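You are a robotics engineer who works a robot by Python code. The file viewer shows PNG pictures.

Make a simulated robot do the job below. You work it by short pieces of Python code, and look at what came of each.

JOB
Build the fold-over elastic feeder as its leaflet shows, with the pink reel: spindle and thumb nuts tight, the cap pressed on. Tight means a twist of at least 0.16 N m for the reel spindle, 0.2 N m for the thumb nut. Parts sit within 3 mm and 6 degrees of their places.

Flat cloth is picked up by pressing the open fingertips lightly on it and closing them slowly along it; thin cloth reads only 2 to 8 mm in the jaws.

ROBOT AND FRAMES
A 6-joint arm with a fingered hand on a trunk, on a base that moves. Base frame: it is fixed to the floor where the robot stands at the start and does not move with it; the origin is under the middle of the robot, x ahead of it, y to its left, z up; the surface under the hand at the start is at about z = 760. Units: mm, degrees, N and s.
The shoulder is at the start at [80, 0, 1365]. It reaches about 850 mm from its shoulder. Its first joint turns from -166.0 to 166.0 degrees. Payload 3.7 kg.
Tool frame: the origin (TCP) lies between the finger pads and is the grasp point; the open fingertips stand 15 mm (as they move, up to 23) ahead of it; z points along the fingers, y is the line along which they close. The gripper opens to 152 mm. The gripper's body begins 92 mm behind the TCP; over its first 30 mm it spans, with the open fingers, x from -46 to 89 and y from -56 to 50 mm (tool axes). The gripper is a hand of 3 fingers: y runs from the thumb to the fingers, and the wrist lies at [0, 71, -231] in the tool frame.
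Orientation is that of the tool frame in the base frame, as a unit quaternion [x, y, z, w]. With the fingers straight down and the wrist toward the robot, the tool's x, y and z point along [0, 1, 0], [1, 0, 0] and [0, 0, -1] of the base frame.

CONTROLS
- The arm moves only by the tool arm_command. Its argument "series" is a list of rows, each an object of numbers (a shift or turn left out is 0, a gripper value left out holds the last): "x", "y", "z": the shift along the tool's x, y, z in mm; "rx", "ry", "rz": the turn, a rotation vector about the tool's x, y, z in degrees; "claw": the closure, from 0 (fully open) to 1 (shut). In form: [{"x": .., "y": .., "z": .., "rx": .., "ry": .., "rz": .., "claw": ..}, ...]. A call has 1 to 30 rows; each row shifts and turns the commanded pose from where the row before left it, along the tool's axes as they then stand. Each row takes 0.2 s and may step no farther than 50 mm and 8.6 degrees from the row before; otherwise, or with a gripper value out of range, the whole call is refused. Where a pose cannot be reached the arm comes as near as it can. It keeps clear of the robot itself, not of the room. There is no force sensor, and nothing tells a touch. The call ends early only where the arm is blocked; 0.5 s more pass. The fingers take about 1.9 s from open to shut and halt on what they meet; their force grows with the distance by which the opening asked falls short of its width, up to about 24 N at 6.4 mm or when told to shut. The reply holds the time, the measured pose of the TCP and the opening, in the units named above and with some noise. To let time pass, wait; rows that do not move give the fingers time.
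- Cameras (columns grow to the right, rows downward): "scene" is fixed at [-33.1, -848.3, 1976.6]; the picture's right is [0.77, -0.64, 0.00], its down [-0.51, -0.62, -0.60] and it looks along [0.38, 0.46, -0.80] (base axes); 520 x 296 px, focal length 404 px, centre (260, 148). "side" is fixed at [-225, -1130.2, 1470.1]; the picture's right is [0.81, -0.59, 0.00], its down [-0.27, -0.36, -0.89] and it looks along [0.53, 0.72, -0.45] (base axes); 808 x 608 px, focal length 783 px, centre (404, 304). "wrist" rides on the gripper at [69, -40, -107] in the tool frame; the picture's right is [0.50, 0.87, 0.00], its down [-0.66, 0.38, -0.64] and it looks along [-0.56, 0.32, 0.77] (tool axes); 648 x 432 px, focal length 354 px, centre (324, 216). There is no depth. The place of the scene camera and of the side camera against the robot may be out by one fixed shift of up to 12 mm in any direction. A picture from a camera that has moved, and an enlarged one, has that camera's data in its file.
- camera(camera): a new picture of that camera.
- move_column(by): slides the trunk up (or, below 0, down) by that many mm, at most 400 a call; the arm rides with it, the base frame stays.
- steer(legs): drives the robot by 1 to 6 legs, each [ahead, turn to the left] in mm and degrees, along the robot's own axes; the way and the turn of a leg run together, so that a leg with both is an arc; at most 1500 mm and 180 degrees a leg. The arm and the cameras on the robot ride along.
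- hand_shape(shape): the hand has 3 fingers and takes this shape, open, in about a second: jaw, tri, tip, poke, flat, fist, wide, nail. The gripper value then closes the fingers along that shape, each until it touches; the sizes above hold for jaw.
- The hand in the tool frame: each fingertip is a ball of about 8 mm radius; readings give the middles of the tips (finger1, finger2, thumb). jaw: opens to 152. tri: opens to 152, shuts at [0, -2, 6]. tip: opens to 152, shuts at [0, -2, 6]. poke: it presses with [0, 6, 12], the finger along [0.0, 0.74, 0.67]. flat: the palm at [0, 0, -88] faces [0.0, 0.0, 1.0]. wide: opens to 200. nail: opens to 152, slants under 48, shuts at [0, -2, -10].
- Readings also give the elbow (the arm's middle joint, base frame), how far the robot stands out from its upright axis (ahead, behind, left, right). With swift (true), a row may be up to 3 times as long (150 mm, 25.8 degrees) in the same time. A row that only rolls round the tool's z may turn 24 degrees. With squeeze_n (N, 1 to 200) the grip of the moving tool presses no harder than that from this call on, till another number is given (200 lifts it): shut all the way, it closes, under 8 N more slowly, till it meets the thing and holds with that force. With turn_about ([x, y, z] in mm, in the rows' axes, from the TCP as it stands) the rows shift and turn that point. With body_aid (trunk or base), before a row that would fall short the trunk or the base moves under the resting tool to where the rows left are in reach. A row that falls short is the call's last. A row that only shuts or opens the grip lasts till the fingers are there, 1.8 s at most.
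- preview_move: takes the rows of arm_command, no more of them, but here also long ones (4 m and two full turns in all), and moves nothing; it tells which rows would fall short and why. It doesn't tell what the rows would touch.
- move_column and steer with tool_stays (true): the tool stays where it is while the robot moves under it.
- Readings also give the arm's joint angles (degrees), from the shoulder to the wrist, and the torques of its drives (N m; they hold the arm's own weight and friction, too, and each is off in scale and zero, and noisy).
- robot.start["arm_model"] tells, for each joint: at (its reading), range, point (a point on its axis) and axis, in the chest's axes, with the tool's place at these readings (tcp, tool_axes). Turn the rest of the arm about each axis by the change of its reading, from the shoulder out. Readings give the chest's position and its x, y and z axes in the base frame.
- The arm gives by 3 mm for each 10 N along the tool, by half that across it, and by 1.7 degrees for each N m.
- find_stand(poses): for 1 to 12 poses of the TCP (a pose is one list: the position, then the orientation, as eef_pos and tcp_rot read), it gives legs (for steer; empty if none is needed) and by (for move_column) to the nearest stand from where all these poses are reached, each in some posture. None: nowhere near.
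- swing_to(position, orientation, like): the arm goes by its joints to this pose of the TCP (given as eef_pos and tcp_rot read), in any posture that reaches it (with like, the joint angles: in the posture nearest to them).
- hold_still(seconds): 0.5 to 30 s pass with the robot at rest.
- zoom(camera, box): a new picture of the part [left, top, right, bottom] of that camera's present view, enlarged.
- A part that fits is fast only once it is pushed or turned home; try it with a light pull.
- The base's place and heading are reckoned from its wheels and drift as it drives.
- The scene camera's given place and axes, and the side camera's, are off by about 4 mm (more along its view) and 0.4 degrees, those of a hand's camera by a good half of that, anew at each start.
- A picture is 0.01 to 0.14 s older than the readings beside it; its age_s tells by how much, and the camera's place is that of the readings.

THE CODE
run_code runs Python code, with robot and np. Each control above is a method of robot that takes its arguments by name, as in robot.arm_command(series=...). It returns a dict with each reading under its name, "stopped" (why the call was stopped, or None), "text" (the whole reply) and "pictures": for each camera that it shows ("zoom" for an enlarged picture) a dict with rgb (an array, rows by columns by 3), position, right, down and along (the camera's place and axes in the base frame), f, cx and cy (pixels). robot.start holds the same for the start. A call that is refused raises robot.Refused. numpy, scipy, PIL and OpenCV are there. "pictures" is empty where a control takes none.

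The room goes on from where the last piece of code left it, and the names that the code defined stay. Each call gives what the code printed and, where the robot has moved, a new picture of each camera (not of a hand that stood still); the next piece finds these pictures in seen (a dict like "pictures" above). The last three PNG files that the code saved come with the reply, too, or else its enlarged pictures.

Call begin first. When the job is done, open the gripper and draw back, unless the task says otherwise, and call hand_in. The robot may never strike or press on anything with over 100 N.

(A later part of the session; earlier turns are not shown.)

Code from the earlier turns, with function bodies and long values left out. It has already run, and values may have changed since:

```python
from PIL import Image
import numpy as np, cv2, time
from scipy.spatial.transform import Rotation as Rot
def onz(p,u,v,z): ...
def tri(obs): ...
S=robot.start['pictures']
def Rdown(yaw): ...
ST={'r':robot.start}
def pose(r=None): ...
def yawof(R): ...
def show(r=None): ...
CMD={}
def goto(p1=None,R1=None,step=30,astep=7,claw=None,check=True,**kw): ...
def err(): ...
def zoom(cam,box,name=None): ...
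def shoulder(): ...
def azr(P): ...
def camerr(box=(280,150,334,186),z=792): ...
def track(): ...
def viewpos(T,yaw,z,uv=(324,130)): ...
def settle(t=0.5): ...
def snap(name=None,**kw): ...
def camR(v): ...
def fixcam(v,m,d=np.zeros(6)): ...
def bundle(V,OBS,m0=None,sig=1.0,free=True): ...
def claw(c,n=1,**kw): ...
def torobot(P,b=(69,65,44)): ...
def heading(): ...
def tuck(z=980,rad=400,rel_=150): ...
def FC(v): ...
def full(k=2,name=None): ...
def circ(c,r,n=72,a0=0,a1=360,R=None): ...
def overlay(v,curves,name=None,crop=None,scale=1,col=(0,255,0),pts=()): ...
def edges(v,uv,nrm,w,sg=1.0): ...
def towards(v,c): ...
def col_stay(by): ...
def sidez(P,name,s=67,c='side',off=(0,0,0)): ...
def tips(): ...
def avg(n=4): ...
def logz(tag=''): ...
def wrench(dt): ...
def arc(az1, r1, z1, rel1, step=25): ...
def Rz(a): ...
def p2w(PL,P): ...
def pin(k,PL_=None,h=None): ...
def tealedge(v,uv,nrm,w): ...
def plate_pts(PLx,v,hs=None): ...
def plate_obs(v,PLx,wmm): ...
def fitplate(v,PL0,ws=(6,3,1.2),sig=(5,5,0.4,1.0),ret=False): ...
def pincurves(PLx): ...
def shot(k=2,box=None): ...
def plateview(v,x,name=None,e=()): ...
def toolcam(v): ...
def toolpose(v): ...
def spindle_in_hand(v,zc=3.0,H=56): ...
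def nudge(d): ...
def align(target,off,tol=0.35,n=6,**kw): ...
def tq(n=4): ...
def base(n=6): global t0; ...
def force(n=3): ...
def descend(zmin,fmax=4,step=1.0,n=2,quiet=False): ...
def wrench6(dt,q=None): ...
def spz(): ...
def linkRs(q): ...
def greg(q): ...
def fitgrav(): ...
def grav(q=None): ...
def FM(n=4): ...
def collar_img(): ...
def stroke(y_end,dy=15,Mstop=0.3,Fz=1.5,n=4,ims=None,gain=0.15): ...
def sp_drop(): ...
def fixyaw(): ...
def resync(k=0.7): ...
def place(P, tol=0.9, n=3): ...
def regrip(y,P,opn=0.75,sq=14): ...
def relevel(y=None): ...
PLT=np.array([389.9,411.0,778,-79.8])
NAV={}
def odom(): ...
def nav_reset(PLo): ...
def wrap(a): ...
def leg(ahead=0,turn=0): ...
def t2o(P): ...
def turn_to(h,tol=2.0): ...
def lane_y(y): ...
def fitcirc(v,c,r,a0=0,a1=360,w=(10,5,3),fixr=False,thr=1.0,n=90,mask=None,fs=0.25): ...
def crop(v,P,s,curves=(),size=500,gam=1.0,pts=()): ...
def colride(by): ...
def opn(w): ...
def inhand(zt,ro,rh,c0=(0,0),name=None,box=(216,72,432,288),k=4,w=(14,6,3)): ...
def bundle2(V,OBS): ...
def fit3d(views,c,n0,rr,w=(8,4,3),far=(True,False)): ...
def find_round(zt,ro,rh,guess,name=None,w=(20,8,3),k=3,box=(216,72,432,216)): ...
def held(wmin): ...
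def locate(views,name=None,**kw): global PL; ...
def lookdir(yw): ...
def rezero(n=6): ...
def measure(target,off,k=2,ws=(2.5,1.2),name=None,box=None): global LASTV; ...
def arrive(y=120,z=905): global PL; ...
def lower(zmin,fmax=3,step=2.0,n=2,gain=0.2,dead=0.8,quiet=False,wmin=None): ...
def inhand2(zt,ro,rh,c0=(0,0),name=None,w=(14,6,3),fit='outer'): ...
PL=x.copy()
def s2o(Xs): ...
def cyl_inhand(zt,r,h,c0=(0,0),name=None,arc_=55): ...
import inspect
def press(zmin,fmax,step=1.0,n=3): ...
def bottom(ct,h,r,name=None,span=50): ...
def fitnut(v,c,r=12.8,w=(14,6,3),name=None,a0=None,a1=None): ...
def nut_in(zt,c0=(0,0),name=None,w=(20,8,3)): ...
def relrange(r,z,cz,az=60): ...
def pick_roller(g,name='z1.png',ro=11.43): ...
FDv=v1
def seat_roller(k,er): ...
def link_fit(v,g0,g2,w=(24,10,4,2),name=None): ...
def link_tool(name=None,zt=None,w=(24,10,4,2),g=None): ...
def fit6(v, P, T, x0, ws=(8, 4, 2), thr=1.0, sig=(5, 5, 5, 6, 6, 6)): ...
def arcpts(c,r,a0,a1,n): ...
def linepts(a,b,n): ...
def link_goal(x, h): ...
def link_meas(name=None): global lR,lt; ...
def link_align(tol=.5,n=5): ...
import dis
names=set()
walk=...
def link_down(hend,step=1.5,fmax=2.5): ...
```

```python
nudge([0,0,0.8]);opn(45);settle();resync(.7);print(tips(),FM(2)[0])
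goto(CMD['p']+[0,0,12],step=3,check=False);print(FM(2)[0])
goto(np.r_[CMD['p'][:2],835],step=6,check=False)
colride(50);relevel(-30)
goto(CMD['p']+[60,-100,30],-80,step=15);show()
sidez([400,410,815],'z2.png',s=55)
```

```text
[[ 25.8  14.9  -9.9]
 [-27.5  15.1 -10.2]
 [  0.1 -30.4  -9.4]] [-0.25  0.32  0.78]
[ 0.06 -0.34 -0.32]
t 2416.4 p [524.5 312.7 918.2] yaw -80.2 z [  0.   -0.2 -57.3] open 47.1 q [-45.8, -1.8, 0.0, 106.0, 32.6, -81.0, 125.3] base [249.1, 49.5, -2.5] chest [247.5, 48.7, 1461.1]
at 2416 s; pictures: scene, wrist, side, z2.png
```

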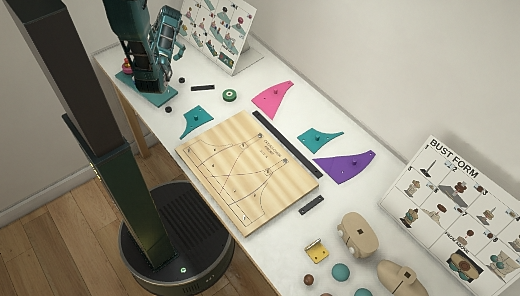

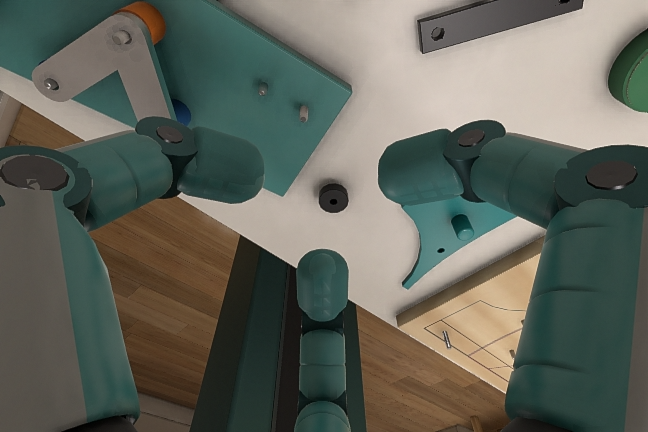

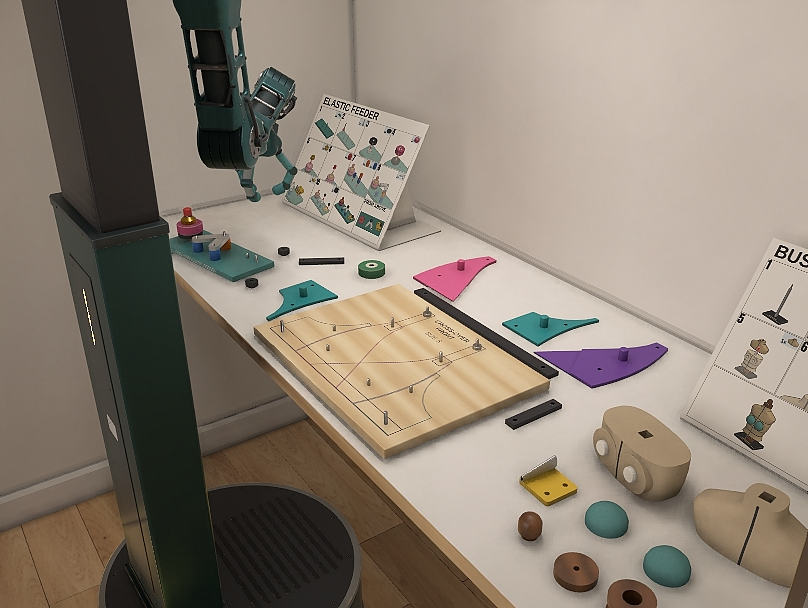

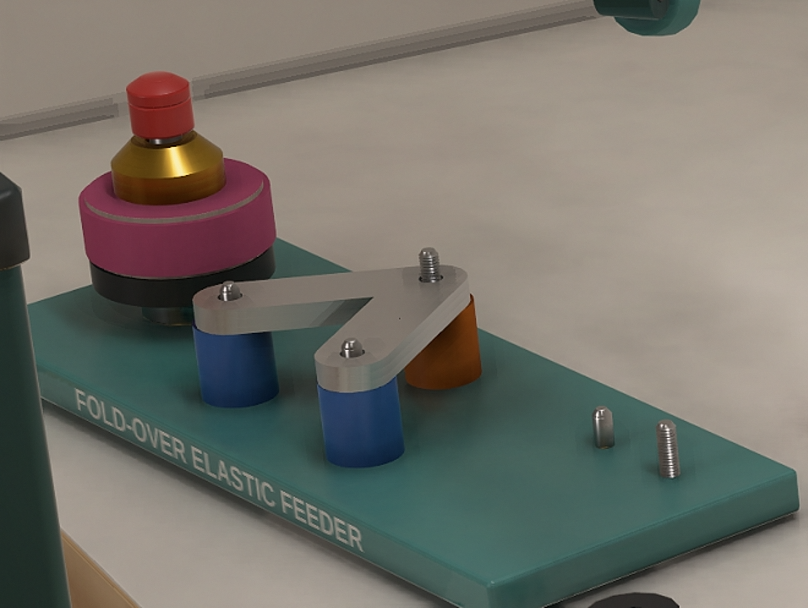

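```python
zoom('side',[505,447,595,515],'z1.png')
zoom('scene',[290,232,346,264],'z2.png')
zoom('side',[275,90,475,240],'z3.png')
import os;print(sorted(f for f in os.listdir('.') if not f[0].isdigit())[:60])
```

```text
['.link', '.mark', '.new', '.shown', 'now.json', 'pics', 'printed.txt', 'v1.png', 'v2.png', 'v3.png', 'v4.png', 'v5.png', 'v6.png', 'z1.png', 'z2.png', 'z3.png']
at 2416 s; pictures: z1.png, z2.png, z3.png
```

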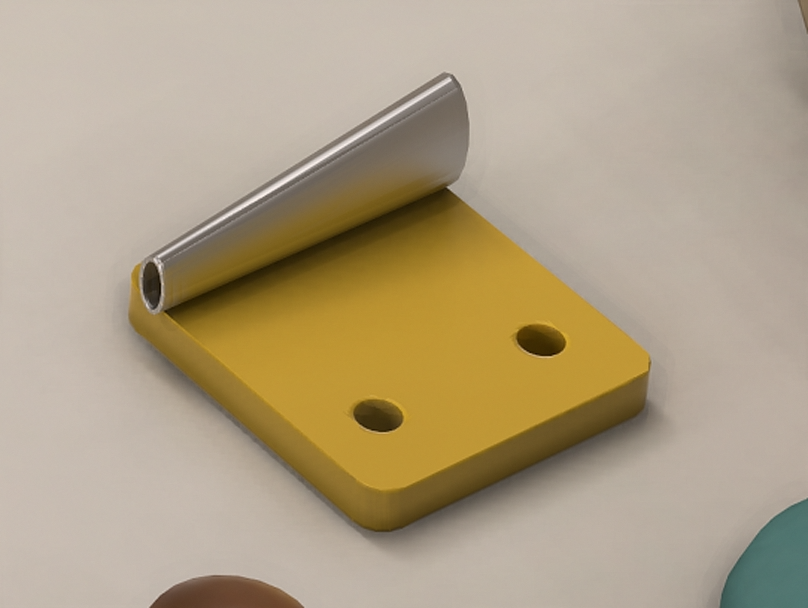

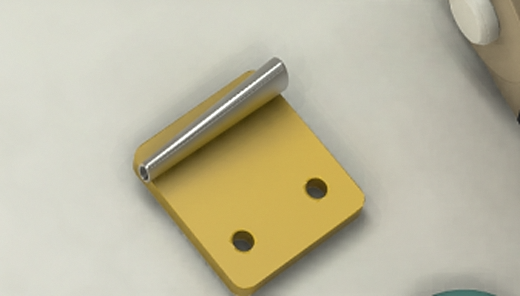

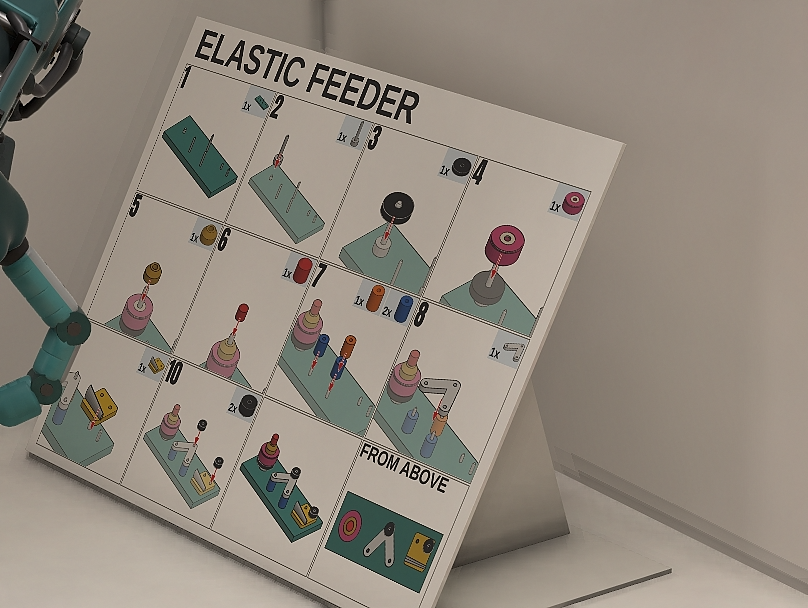

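```python
zs=zoom('side',[490,390,720,563],'z1.png');zc=zoom('scene',[270,200,410,280],'z2.png')
print(S.keys(), S['side']['position'], zs['position'])
for nm,uv,z in [('f_near',(542,439),770),('f_far',(564,494),770)]: print(nm,onz(FDv,*uv,z))
for z in (790,800,810): print('button',z,onz(FDv,495,645,z))
for uv in [(450,612),(560,594),(660,596)]: print('foot',onz(FDv,*uv,762))
print('ball',onz(FDv,398,517,772), 'bar',onz(FDv,926,504,770),onz(FDv,926,609,770))
```

```text
dict_keys(['scene', 'wrist', 'side']) [ -225.  -1130.2  1470.1] [ -225.  -1130.3  1470.1]
f_near [ 440.05 -587.83  770.  ]
f_far [ 471.59 -590.92  770.  ]
button 790 [ 539.07 -651.41  790.  ]
button 800 [ 525.56 -643.26  800.  ]
button 810 [ 512.04 -635.11  810.  ]
foot [ 542.25 -683.66  762.  ]
foot [ 545.27 -623.13  762.  ]
foot [ 562.12 -575.03  762.  ]
ball [ 461.33 -664.33  772.  ] bar [ 524.23 -443.38  770.  ] [ 602.09 -447.52  770.  ]
at 2416 s; pictures: z1.png, z2.png
```

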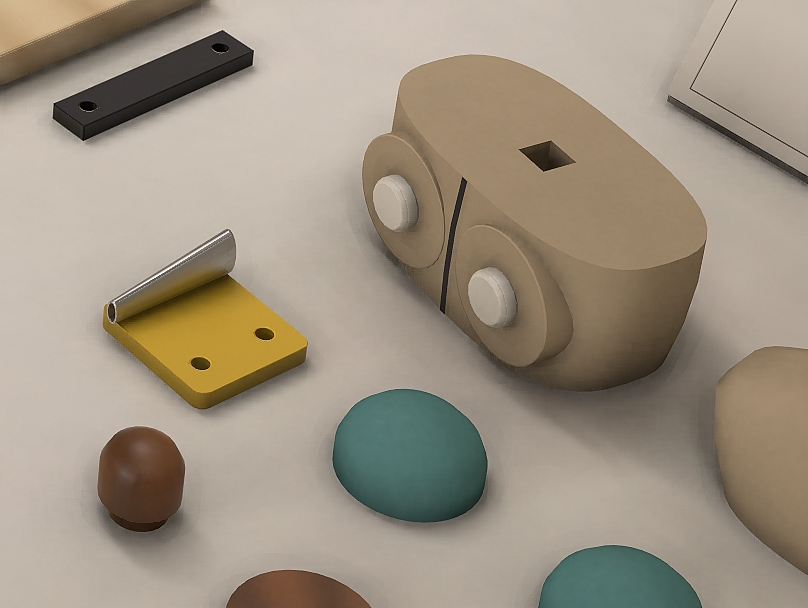

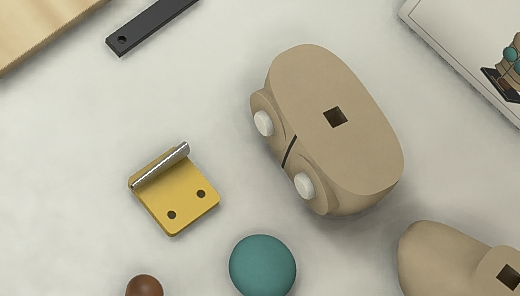

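```python
pts={'h1':((200,363),(171,215)),'h2':((264,333),(201,194)),'small':((111,311),(131,186)),'bigtop':((229,231),(186,143)),
'btn1':((391,205),(262,124)),'btn2':((488,299),(302,187)),'topline':((464,180),(296,135)),'sq':((547,156),(335,117))}
TR={}
for k,(a_,b_) in pts.items():
    r_=tri([(zs,*a_),(zc,*b_)]);TR[k]=r_[0];print(k,r_)
mid=(TR['h1']+TR['h2'])/2;d=TR['h2']-TR['h1'];aF=np.degrees(np.arctan2(d[1],d[0]));print(aF)
G=mid+37*np.r_[np.cos(np.radians(aF+90)),np.sin(np.radians(aF+90)),0]
for k in TR:
    d=TR[k]-G;print(k,'dist %.1f dir %.0f dz %.1f'%(np.linalg.norm(d[:2]),np.degrees(np.arctan2(d[1],d[0])),d[2]))
```

```text
h1 (array([ 404.46, -588.92,  779.92]), [0.7, 0.7])
h2 (array([ 436.3 , -591.68,  780.37]), [0.43, 0.43])
small (array([ 395.06, -550.29,  783.54]), [0.85, 0.85])
bigtop (array([ 451.4 , -555.95,  799.36]), [0.86, 0.86])
btn1 (array([ 511.6 , -585.2 ,  802.78]), [0.52, 0.52])
btn2 (array([ 496.07, -645.47,  803.31]), [0.72, 0.72])
topline (array([ 511.53, -616.69,  833.94]), [0.45, 0.45])
sq (array([ 547.67, -626.53,  835.24]), [0.54, 0.54])
-4.9589488970765965
h1 dist 40.3 dir -118 dz -0.2
h2 dist 40.3 dir -72 dz 0.2
small dist 28.7 dir 174 dz 3.4
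bigtop dist 27.9 dir -5 dz 19.2
btn1 dist 93.6 dir -20 dz 22.6
btn2 dist 117.2 dir -52 dz 23.2
topline dist 108.3 dir -36 dz 53.8
sq dist 144.0 dir -30 dz 55.1
at 2416 s; pictures: none, as the robot has not moved
```

```python
arc(0,400,1000,-145,step=25);show()
nav_reset(PL)
leg(-87,0);leg(0,44);leg(-113,0);turn_to(0)
show();print(NAV['T'],shoulder())
```

```text
t 2421.2 p [ 725.6   44.8 1000.8] yaw -145.3 z [  0.   -0.2 -57.3] open 47.1 q [4.8, 10.6, 0.0, 109.1, 25.3, -87.8, 144.4] base [249.1, 49.5, -2.5] chest [247.4, 49.0, 1461.1]
true pose [196.86  39.02  -0.9 ]
odom [162.8  57.1  -2.5] true [110.38  44.22  -0.9 ]
odom [160.2  52.1  39.2] true [107.92  39.15  42.46]
odom [ 78.6 -17.9  39.5] true [ 30.44 -35.39  42.78]
odom [ 75.4 -18.9  -1.4] true [ 27.3  -36.57   0.24]
t 2431.4 p [553.5 -16.  999. ] yaw -144.3 z [  0.3  -0.3 -57.3] open 47.1 q [4.9, 10.5, 0.0, 109.0, 25.4, -87.7, 144.2] base [75.4, -18.9, -1.4] chest [75.5, -17.1, 1461.5]
[ 27.3  -36.57   0.24] [ 155.48  -19.08 1461.5 ]
at 2431 s; pictures: scene, wrist, side
```

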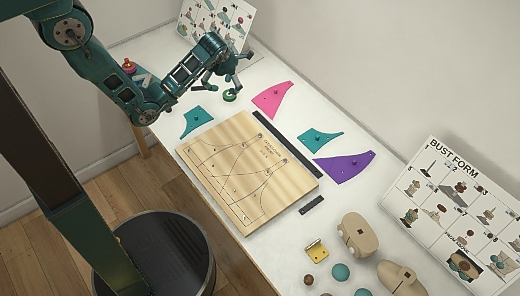

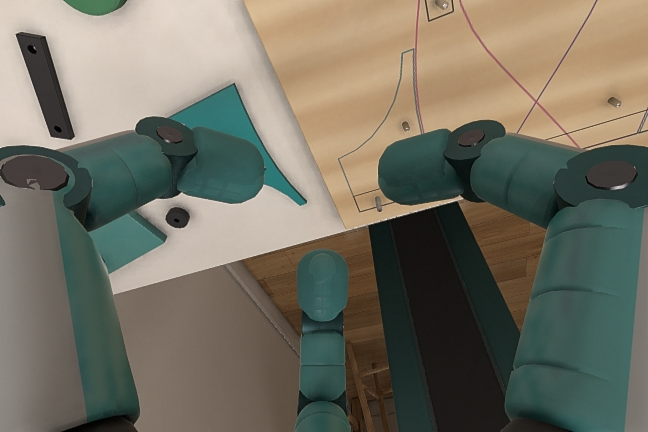

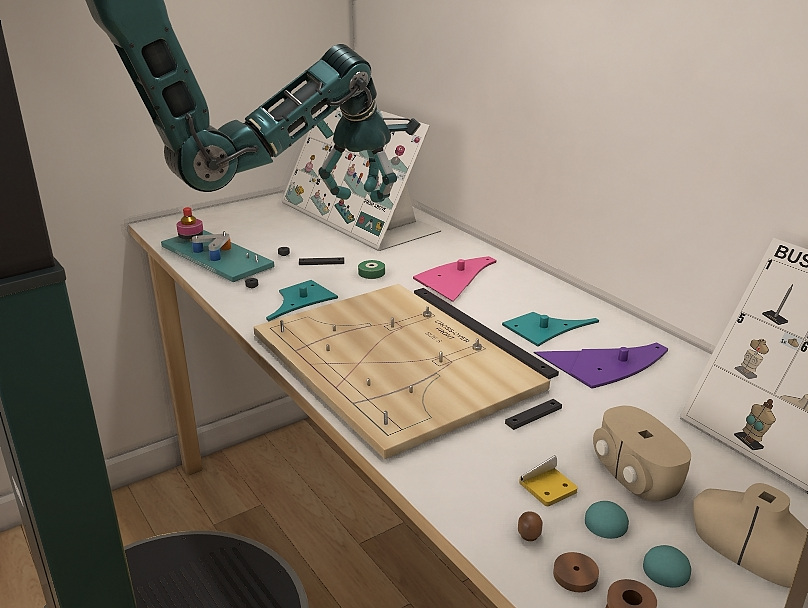

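```python
PL=np.r_[t2o(PLT[:3]),PLT[3]+odom()[2]-NAV['T'][2]];print('guess',PL)
Gt=p2w(PL,[100,-11,0]);a,r_=azr(Gt);yT=PL[3]+270+60;print(a,r_,yT,yT-a)
arc(a,r_,1000,yT-a-360,step=25)
col_stay(-60);resync(1)
colride(-90)
goto(np.r_[Gt[:2],880],yT,step=15);relevel();show()
v=shot();x,cnt,e=fitplate(v,PL,ws=(20,10,5,2.5,1.2),ret=True,sig=(15,15,0.6,2));print(x,cnt)
plateview(v,x,'z1.png',e)
```

```text
guess [450.66 418.11 778.   -81.44]
48.37255658758876 450.39373135662555 248.5601218150507 200.18756522746196
col [75.0, -17.9, 1402.0] (array([ 0.63, -3.18,  1.2 ]), array([-0.38, -0.16, -0.35]))
t 2440.9 p [455.8 318.  878.8] yaw -111.2 z [  0.2   0.2 -57.3] open 47.1 q [-46.1, 19.1, 0.0, 103.0, 15.4, -84.7, 159.6] base [75.4, -18.9, -1.4] chest [76.2, -17.0, 1309.9]
[451.57 417.11 778.   -81.59] {(0, -1): 43, (1, 0): 51}
at 2441 s; pictures: scene, wrist, side, z1.png
```

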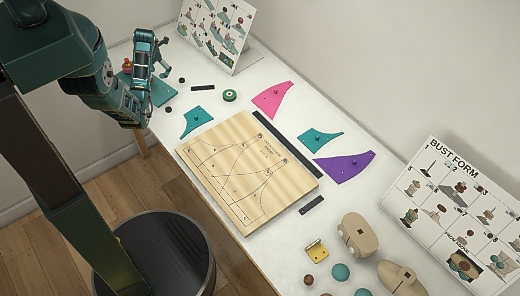

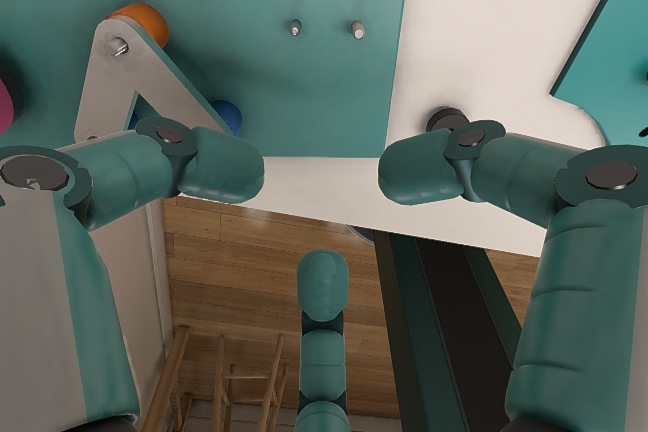

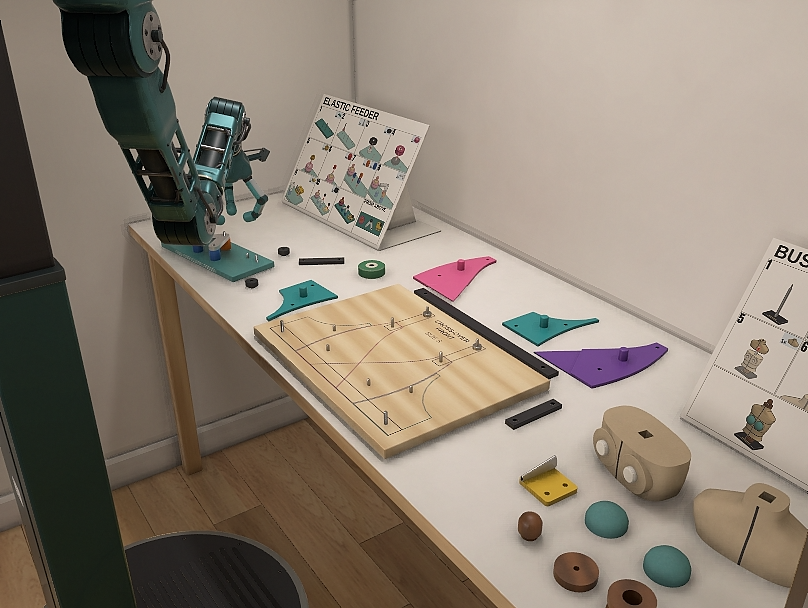

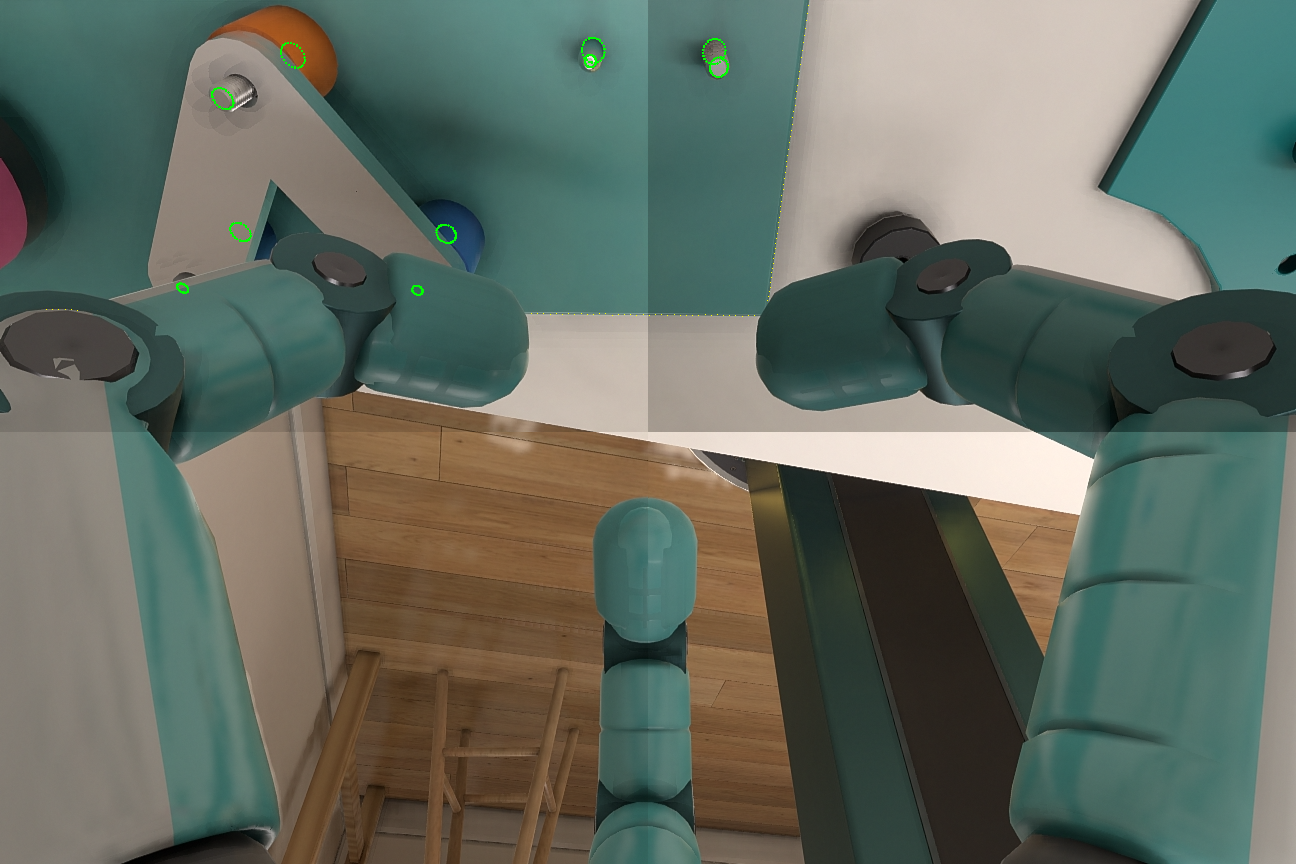

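```python
PL=x.copy();PL[2]=778;nav_reset(PL)
Gf=t2o([G[0],G[1],770]);aFo=aF+odom()[2]-NAV['T'][2];a,r_=azr(Gf);yP=aFo+150;print(Gf,a,r_,yP,yP-a)
goto(np.r_[CMD['p'][:2],910],step=15)
arc(a,500,910,yP-a-360,step=25)
col_stay(-120);resync(1)
opn(40)
goto(np.r_[Gf[:2],890],yP,step=15);relevel();place(np.r_[Gf[:2],890]);show()
vF1=shot(3,(108,0,540,288));Image.fromarray(vF1['rgb']).save('z1.png')
```

```text
true pose [ 27.57 -36.57   0.39]
[ 455.03 -547.91  770.  ] -60.53237967827413 607.5102407604429 143.24653935070782 203.77891902898196
col [74.9, -17.4, 1192.0] (array([ 2.66, -0.49, -4.9 ]), array([ 0.15, -0.05,  0.34]))
t 2459.0 p [ 455.2 -548.   891.2] yaw 143.0 z [  0.    0.3 -57.3] open 39.6 q [62.1, 54.7, 0.0, 64.6, 16.9, -82.9, 157.0] base [75.4, -18.9, -1.4] chest [74.8, -17.4, 1192.1]
at 2460 s; pictures: scene, wrist, side, z1.png
```

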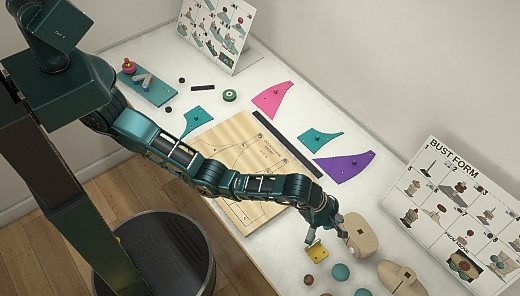

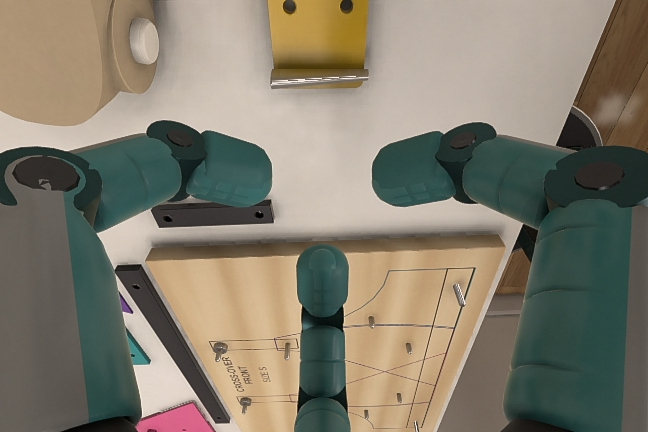

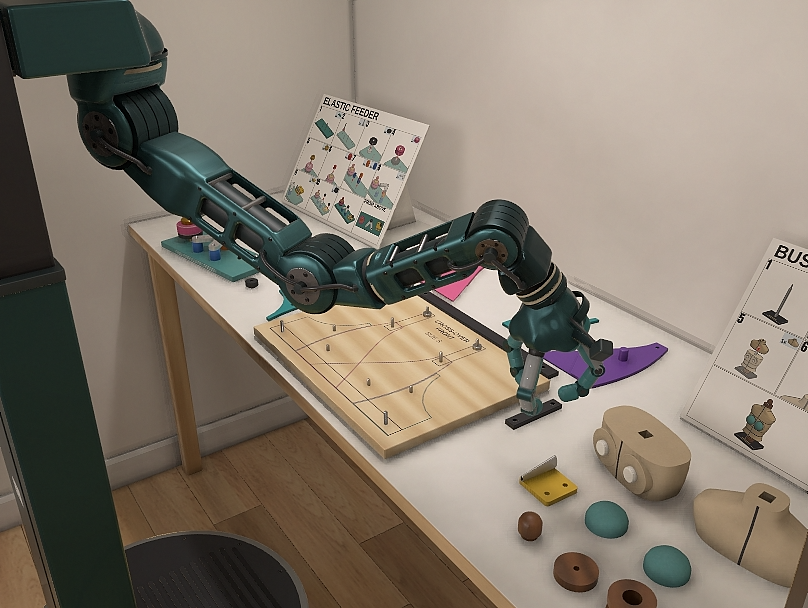

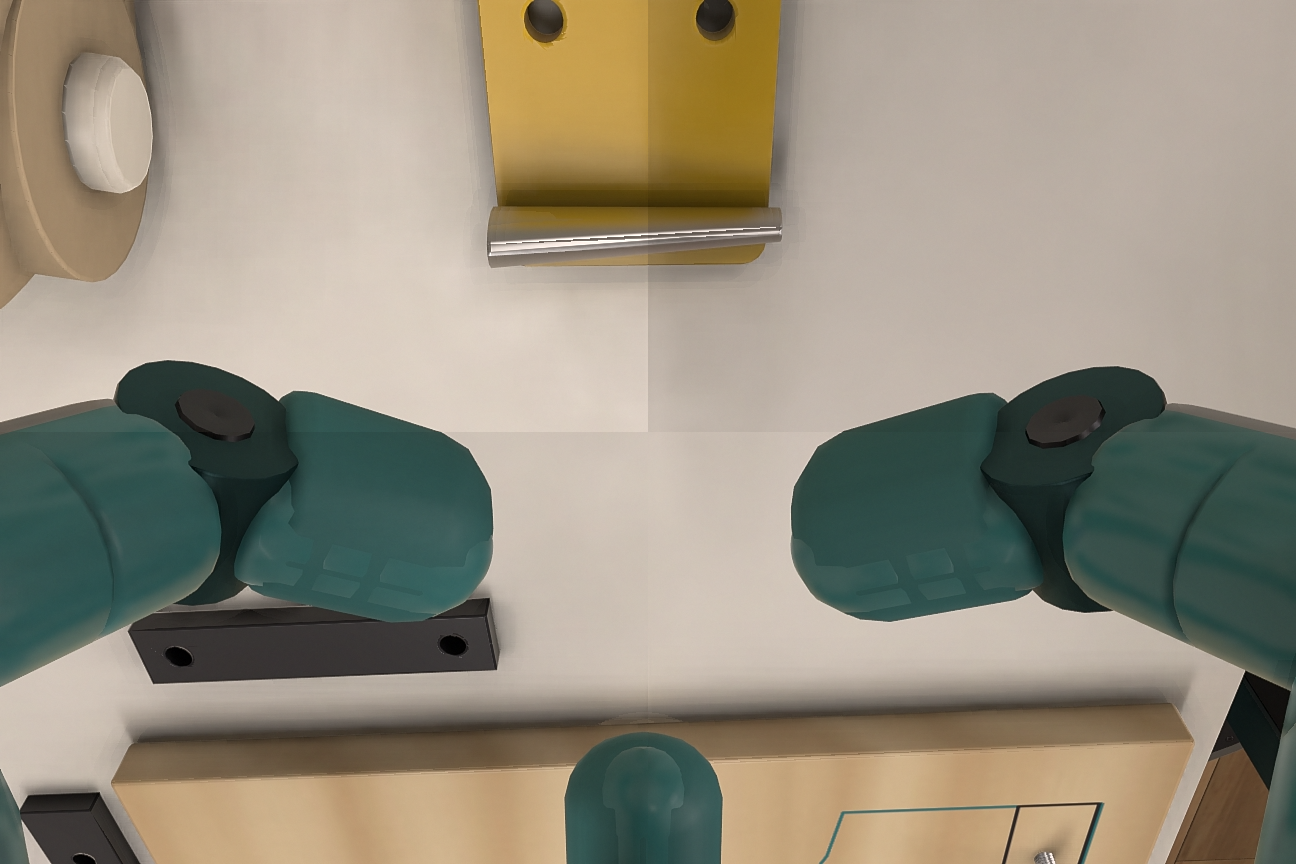

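```python
goto(np.r_[CMD['p'][:2]+[2,-3],815],step=12);relevel();settle()
vF2=shot(3,(108,0,540,288));show()
h1=fitcirc(vF1,onz(vF1,715,17,770),3.6,w=(8,4,2))[0];h2=fitcirc(vF1,onz(vF1,545,20,770),3.6,w=(8,4,2))[0];print(h1,h2)
h1,r1,q1,_=fitcirc(vF2,h1,3.6,w=(14,8,4,2));h2,r2,q2,_=fitcirc(vF2,h2,3.6,w=(14,8,4,2));print(h1,r1,q1,h2,r2,q2,np.linalg.norm(h1-h2))
overlay(vF2,[circ(h1,r1),circ(h2,r2)],'z1.png')
```

```text
t 2462.6 p [ 458.1 -551.3  813.2] yaw 143.0 z [  0.    0.3 -57.3] open 39.6 q [61.9, 51.2, 0.0, 55.2, 17.7, -70.5, 153.2] base [75.4, -18.9, -1.4] chest [74.8, -17.4, 1192.1]
[ 437.87 -587.44  770.  ] [ 469.8  -590.91  770.  ]
[ 437.56 -587.51  770.  ] 3.62 1.0 [ 469.13 -590.93  770.  ] 3.63 1.0 31.748648765200127
at 2463 s; pictures: scene, wrist, side, z1.png
```

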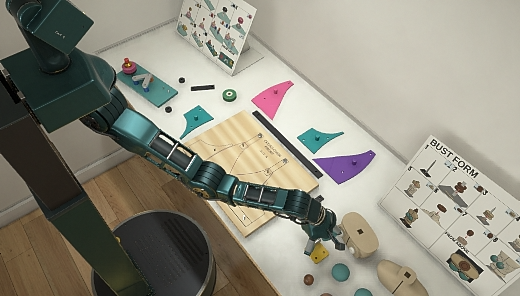

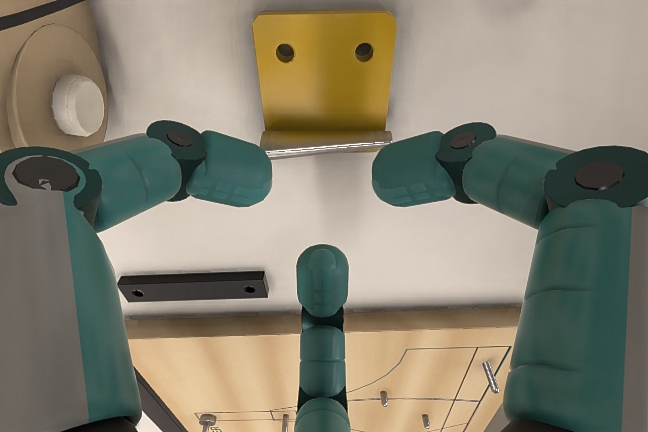

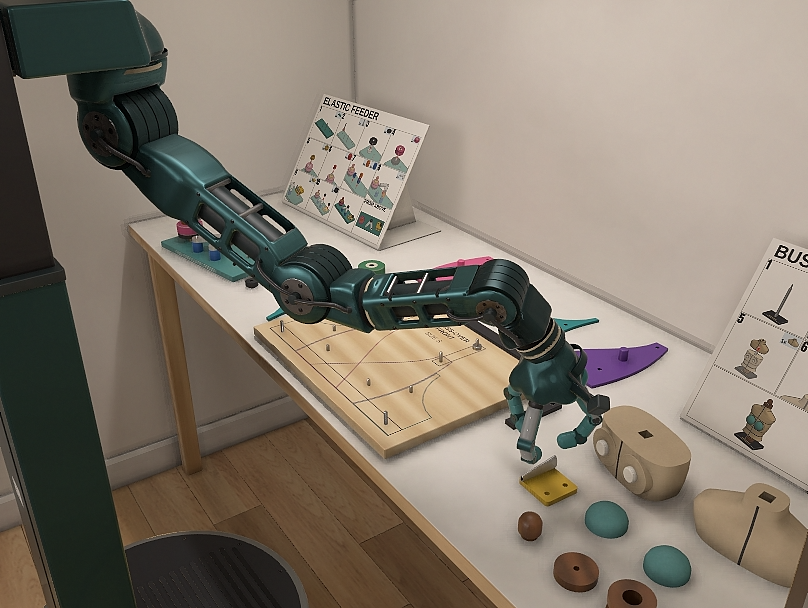

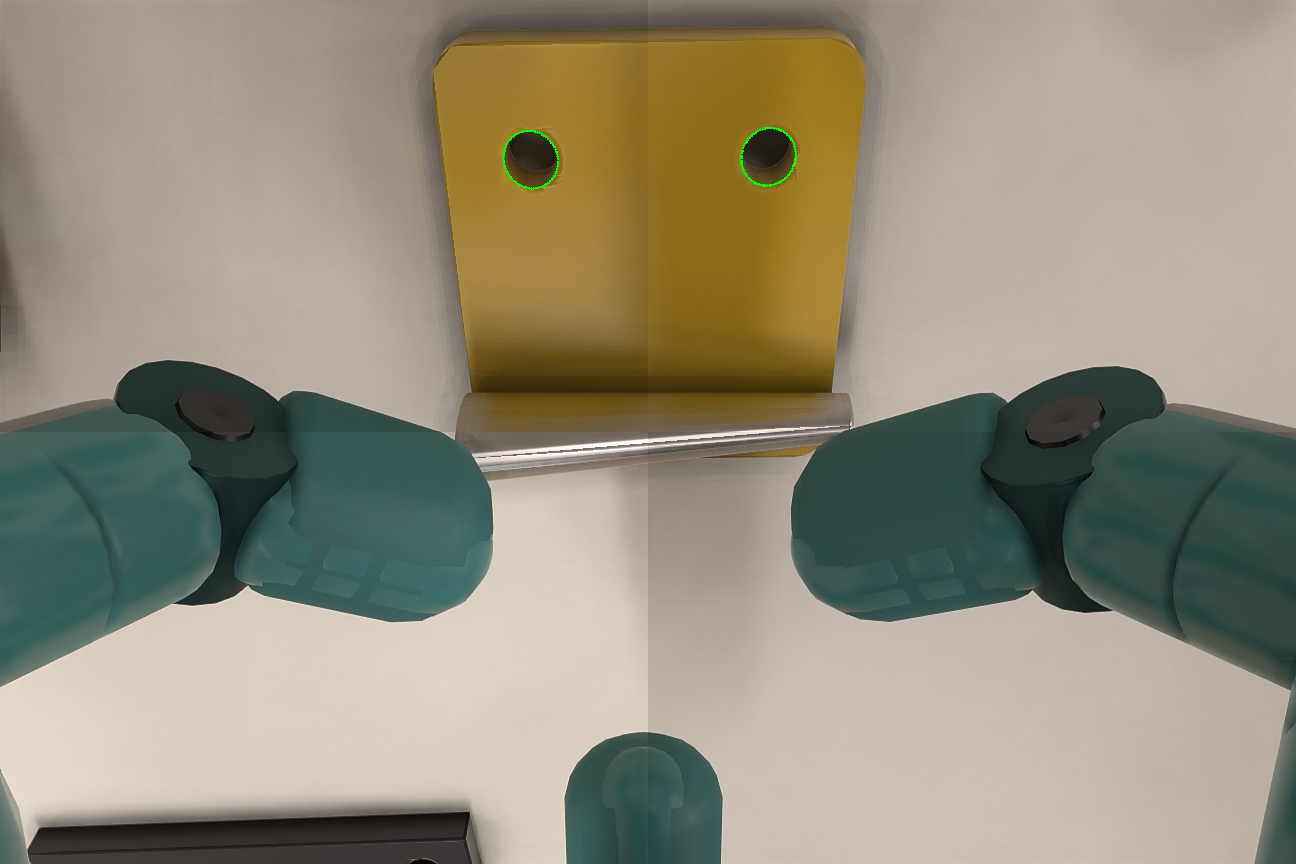

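```python
C=vF2['position'];sc=32/np.linalg.norm(h1-h2);H1=C+sc*(h1-C);H2=C+sc*(h2-C);print(H1,H2)
fO=(H1+H2)/2;d=H1-H2;aF=np.degrees(np.arctan2(d[1],d[0]))-90;RF=Rdown(aF);print(fO,aF)
loc=lambda P:RF.T@(P-fO)
for nm,uv in [('back',(560,43)),('back',(760,40)),('L',(438,110)),('L',(468,370)),('R',(863,110)),('R',(835,370)),('front',(750,457))]: print(nm,loc(onz(vF2,*uv,fO[2])))
# funnel silhouettes: rays in the model frame, reported at two heights
for vv,uvs in [(vF2,[(480,392),(660,392),(845,392),(520,475),(660,460),(790,444)]),(vF1,[(500,207),(640,207),(778,208),(495,267),(640,254),(778,241)])]:
    for uv in uvs: print(uv,[loc(onz(vv,*uv,fO[2]+hh)).round(1).tolist() for hh in (3,12)])
```

```text
[ 437.48 -587.17  768.81] [ 469.29 -590.61  768.81]
[ 453.38 -588.89  768.81] 83.81762489244147
back [-11.17 -13.9    0.  ]
back [ 14.05 -13.96   0.  ]
L [-27.65  -6.33   0.  ]
L [-28.16  30.26   0.  ]
R [28.   -5.71  0.  ]
R [28.13 30.89  0.  ]
front [15.87 45.97  0.  ]
(480, 392) [[-26.2, 32.4, -3.0], [-24.6, 27.9, -12.0]]
(660, 392) [[1.3, 32.7, -3.0], [1.2, 28.2, -12.0]]
(845, 392) [[29.5, 33.1, -3.0], [27.7, 28.5, -12.0]]
(520, 475) [[-21.4, 47.1, -3.0], [-20.1, 41.7, -12.0]]
(660, 460) [[1.2, 44.6, -3.0], [1.1, 39.3, -12.0]]
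(790, 444) [[21.8, 41.9, -3.0], [20.5, 36.8, -12.0]]
(500, 207) [[-27.9, 32.8, -3.0], [-26.7, 29.9, -12.0]]
(640, 207) [[0.9, 33.2, -3.0], [1.0, 30.2, -12.0]]
(778, 208) [[29.4, 33.7, -3.0], [28.4, 30.7, -12.0]]
(495, 267) [[-30.2, 45.3, -3.0], [-28.9, 41.9, -12.0]]
(640, 254) [[0.8, 42.8, -3.0], [0.9, 39.5, -12.0]]
(778, 241) [[29.9, 40.4, -3.0], [28.8, 37.2, -12.0]]
at 2463 s; pictures: none, as the robot has not moved
```

```python
FH=np.array([[16,0,0],[-16,0,0.]])
parts=[arcpts(h,3.65,0,354,60) for h in FH]+[linepts([-22,-14,0],[22,-14,0],25),linepts([28,-8,0],[28,22,0],20),linepts([-28,-8,0],[-28,22,0],20)]
FP=np.concatenate([p for p,_ in parts]);FT=np.concatenate([q for _,q in parts])
ft,fR,e,q=fit6(vF2,FP,FT,(fO,RF),ws=(4,2));print(ft,np.degrees(Rot.from_matrix(RF.T@fR).as_rotvec()),q)
Gp=fO+RF@[-3,32.5,0];yP=aF+60;p,R=toolpose(vF2)
goto(CMD['p']+np.r_[(Gp-p)[:2],0],yawof(CMD['R'])+(yP-yawof(R)),check=False)
base(6)
goto(np.r_[CMD['p'][:2],790+CMD['p'][2]-pose()[0][2]],step=6,check=False);print(force(3))
def folder_tool(x0=None,ws=(14,8,4,2),name=None):
    vv=shot(3,(108,0,540,288));t=toolcam(vv);p,R=toolpose(vv)
    if x0 is None: x0=(R.T@(fO-p),R.T@RF)
    ft,fR,e,q=fit6(t,FP,FT,x0,ws=ws)
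    print('folder in tool',ft,'rot',np.degrees(Rot.from_matrix(Rdown(60).T@Rdown(0)).inv()*Rot.from_matrix(fR)).as_rotvec()) if 0 else None
    R0=Rdown(60).T@Rdown(0)
    print('TCP in folder frame',-fR.T@ft,'rot',np.degrees(Rot.from_matrix(R0.T@fR).as_rotvec()),'q %.2f'%q,'open',ST['r']['opening'])
    if name: overlay(t,[FP@fR.T+ft],name,pts=e)
    return ft,fR
ft,fR=folder_tool(name='z1.png');show()
sidez([440,-570,800],'z2.png',s=90)
```

```text
[ 453.41 -588.86  768.72] [ 1.27  0.54 -0.22] 0.8918918918918919
[-0.   -0.14 -0.51]
TCP in folder frame [ -2.67  32.3  -20.96] rot [ 1.45  0.1  -0.06] q 0.93 open 39.6
t 2469.7 p [ 460.1 -558.   789. ] yaw 144.0 z [ -0.2  -0.2 -57.3] open 39.6 q [62.0, 51.8, 0.0, 48.6, 18.8, -65.0, 149.9] base [75.4, -18.9, -1.4] chest [74.8, -17.4, 1192.1]
at 2470 s; pictures: scene, wrist, side, z1.png, z2.png
```

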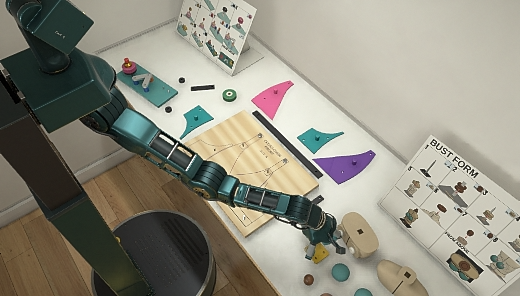

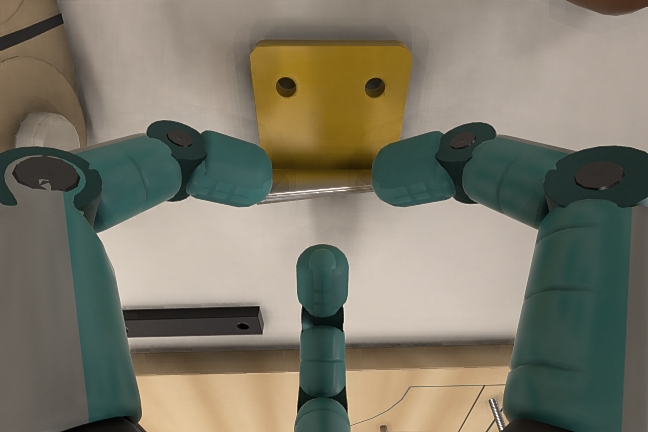

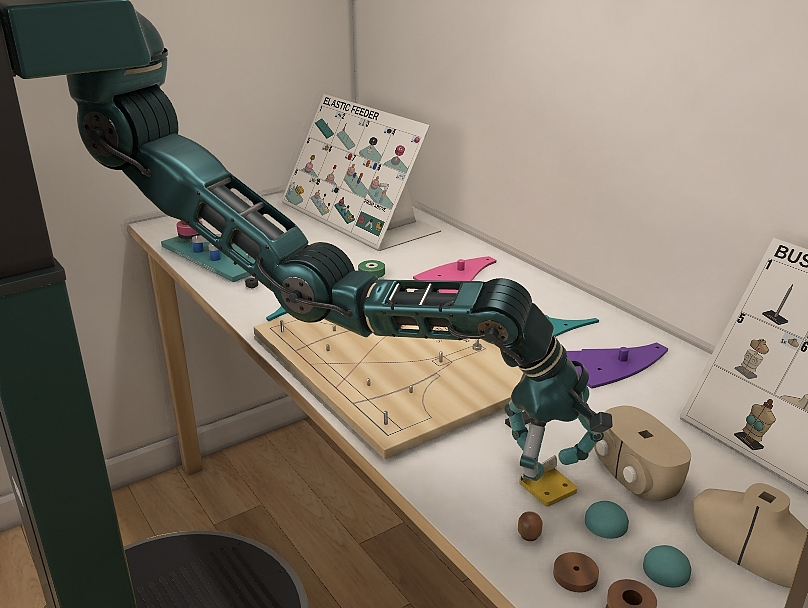

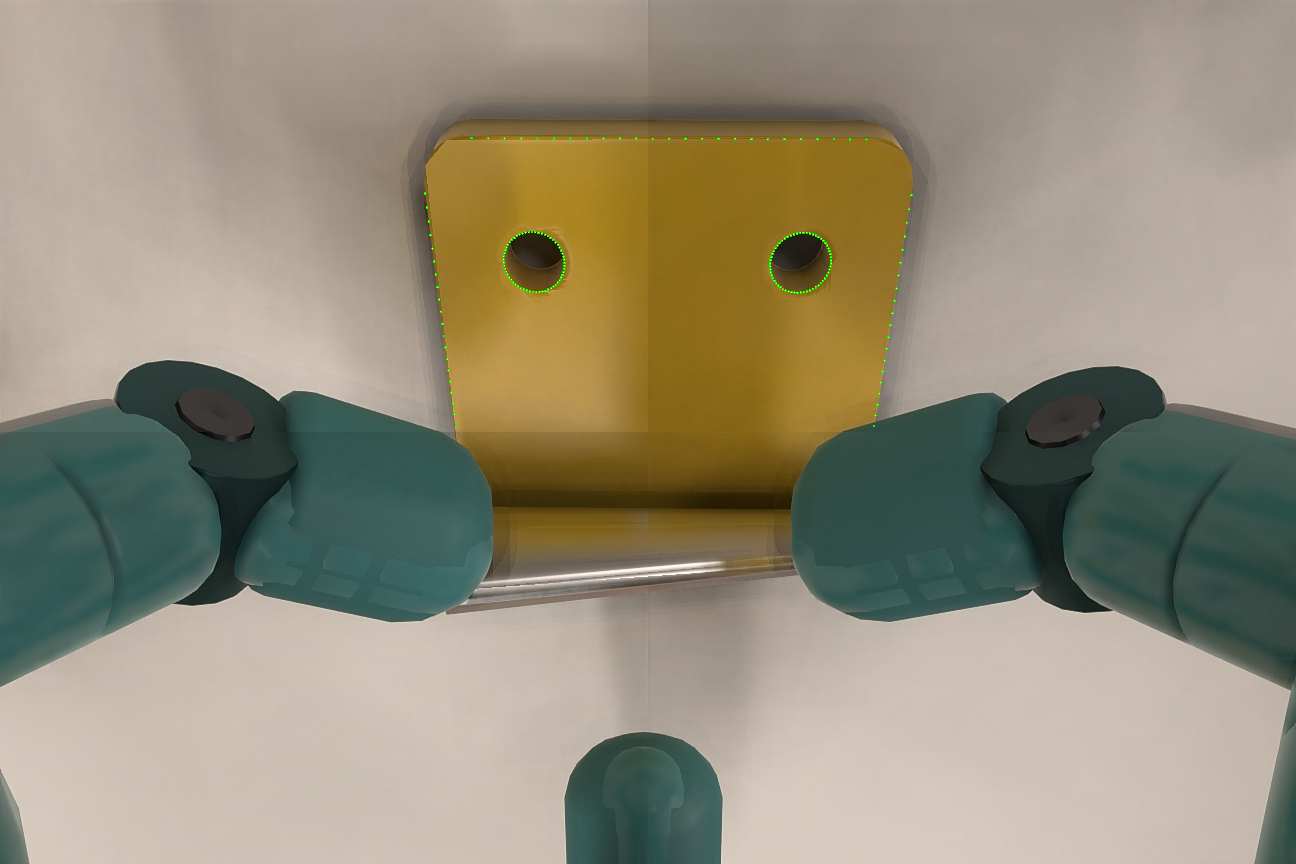

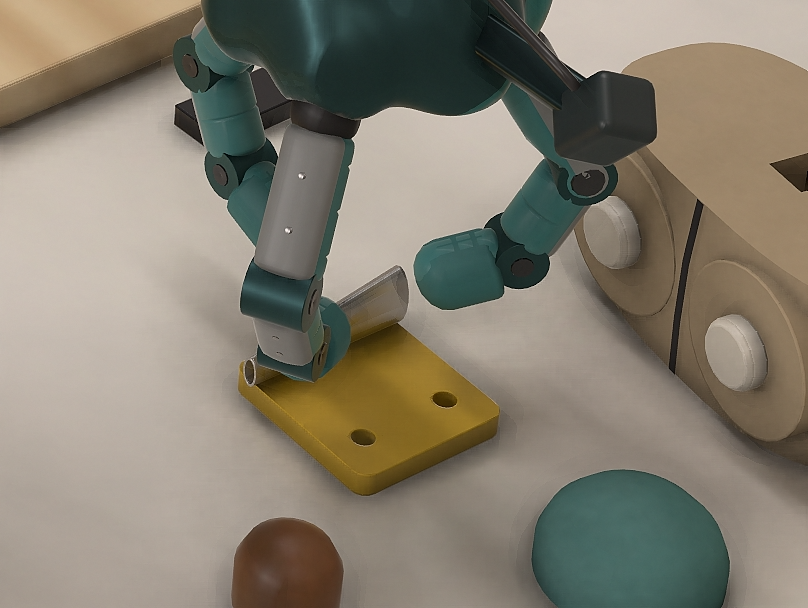

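```python
opn(36);settle();rezero()
def go_down(zmin,step,fmax=1.6):
    while CMD['p'][2]>zmin+1e-6:
        nudge([0,0,-min(step,CMD['p'][2]-zmin)]);F,M=FM(2)
        if np.linalg.norm(F)>fmax: F,M=FM(5)
        print('z %.1f'%CMD['p'][2],pose()[0],F)
        if np.linalg.norm(F)>fmax: return False
    return True
if go_down(769,3):
    go_down(761,1.0)
print(tips())
ft,fR=folder_tool(name='z1.png')
sidez([440,-570,790],'z2.png',s=75)
```

```text
z 787.5 [ 458.2 -556.4  787.9] [ 0.07 -0.06 -0.27]
z 784.5 [ 458.7 -557.2  783.6] [-0.34  0.09  0.39]
z 781.5 [ 459.2 -556.1  780.6] [-0.21 -0.31  0.14]
z 778.5 [ 458.9 -556.3  777.2] [ 0.24  0.02 -0.06]
z 775.5 [ 459.3 -557.9  775.1] [ 0.27 -0.5  -0.31]
z 772.5 [ 459.2 -556.3  771.8] [ 0.14 -0.23  0.41]
z 769.5 [ 458.9 -556.7  769.3] [0.08 0.11 0.21]
z 769.0 [ 458.  -556.7  768.7] [ 0.24  0.13 -0.45]
z 768.0 [ 457.5 -556.5  767.9] [ 0.5  -0.13 -0.01]
z 767.0 [ 457.  -557.4  766.1] [-0.06 -0.26  0.42]
z 766.0 [ 458.4 -556.8  765.8] [ 0.4  -0.75  0.42]
z 765.0 [ 458.4 -556.9  765.4] [ 0.13 -0.23  2.66]
[[ 23.5  12.4 -10.2]
 [-23.4  13.3  -9.6]
 [  0.3 -26.9 -10.3]]
TCP in folder frame [-1.9  33.01  1.95] rot [ 2.57  0.04 -0.05] q 0.77 open 35.9
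at 2496 s; pictures: scene, wrist, side, z1.png, z2.png
```

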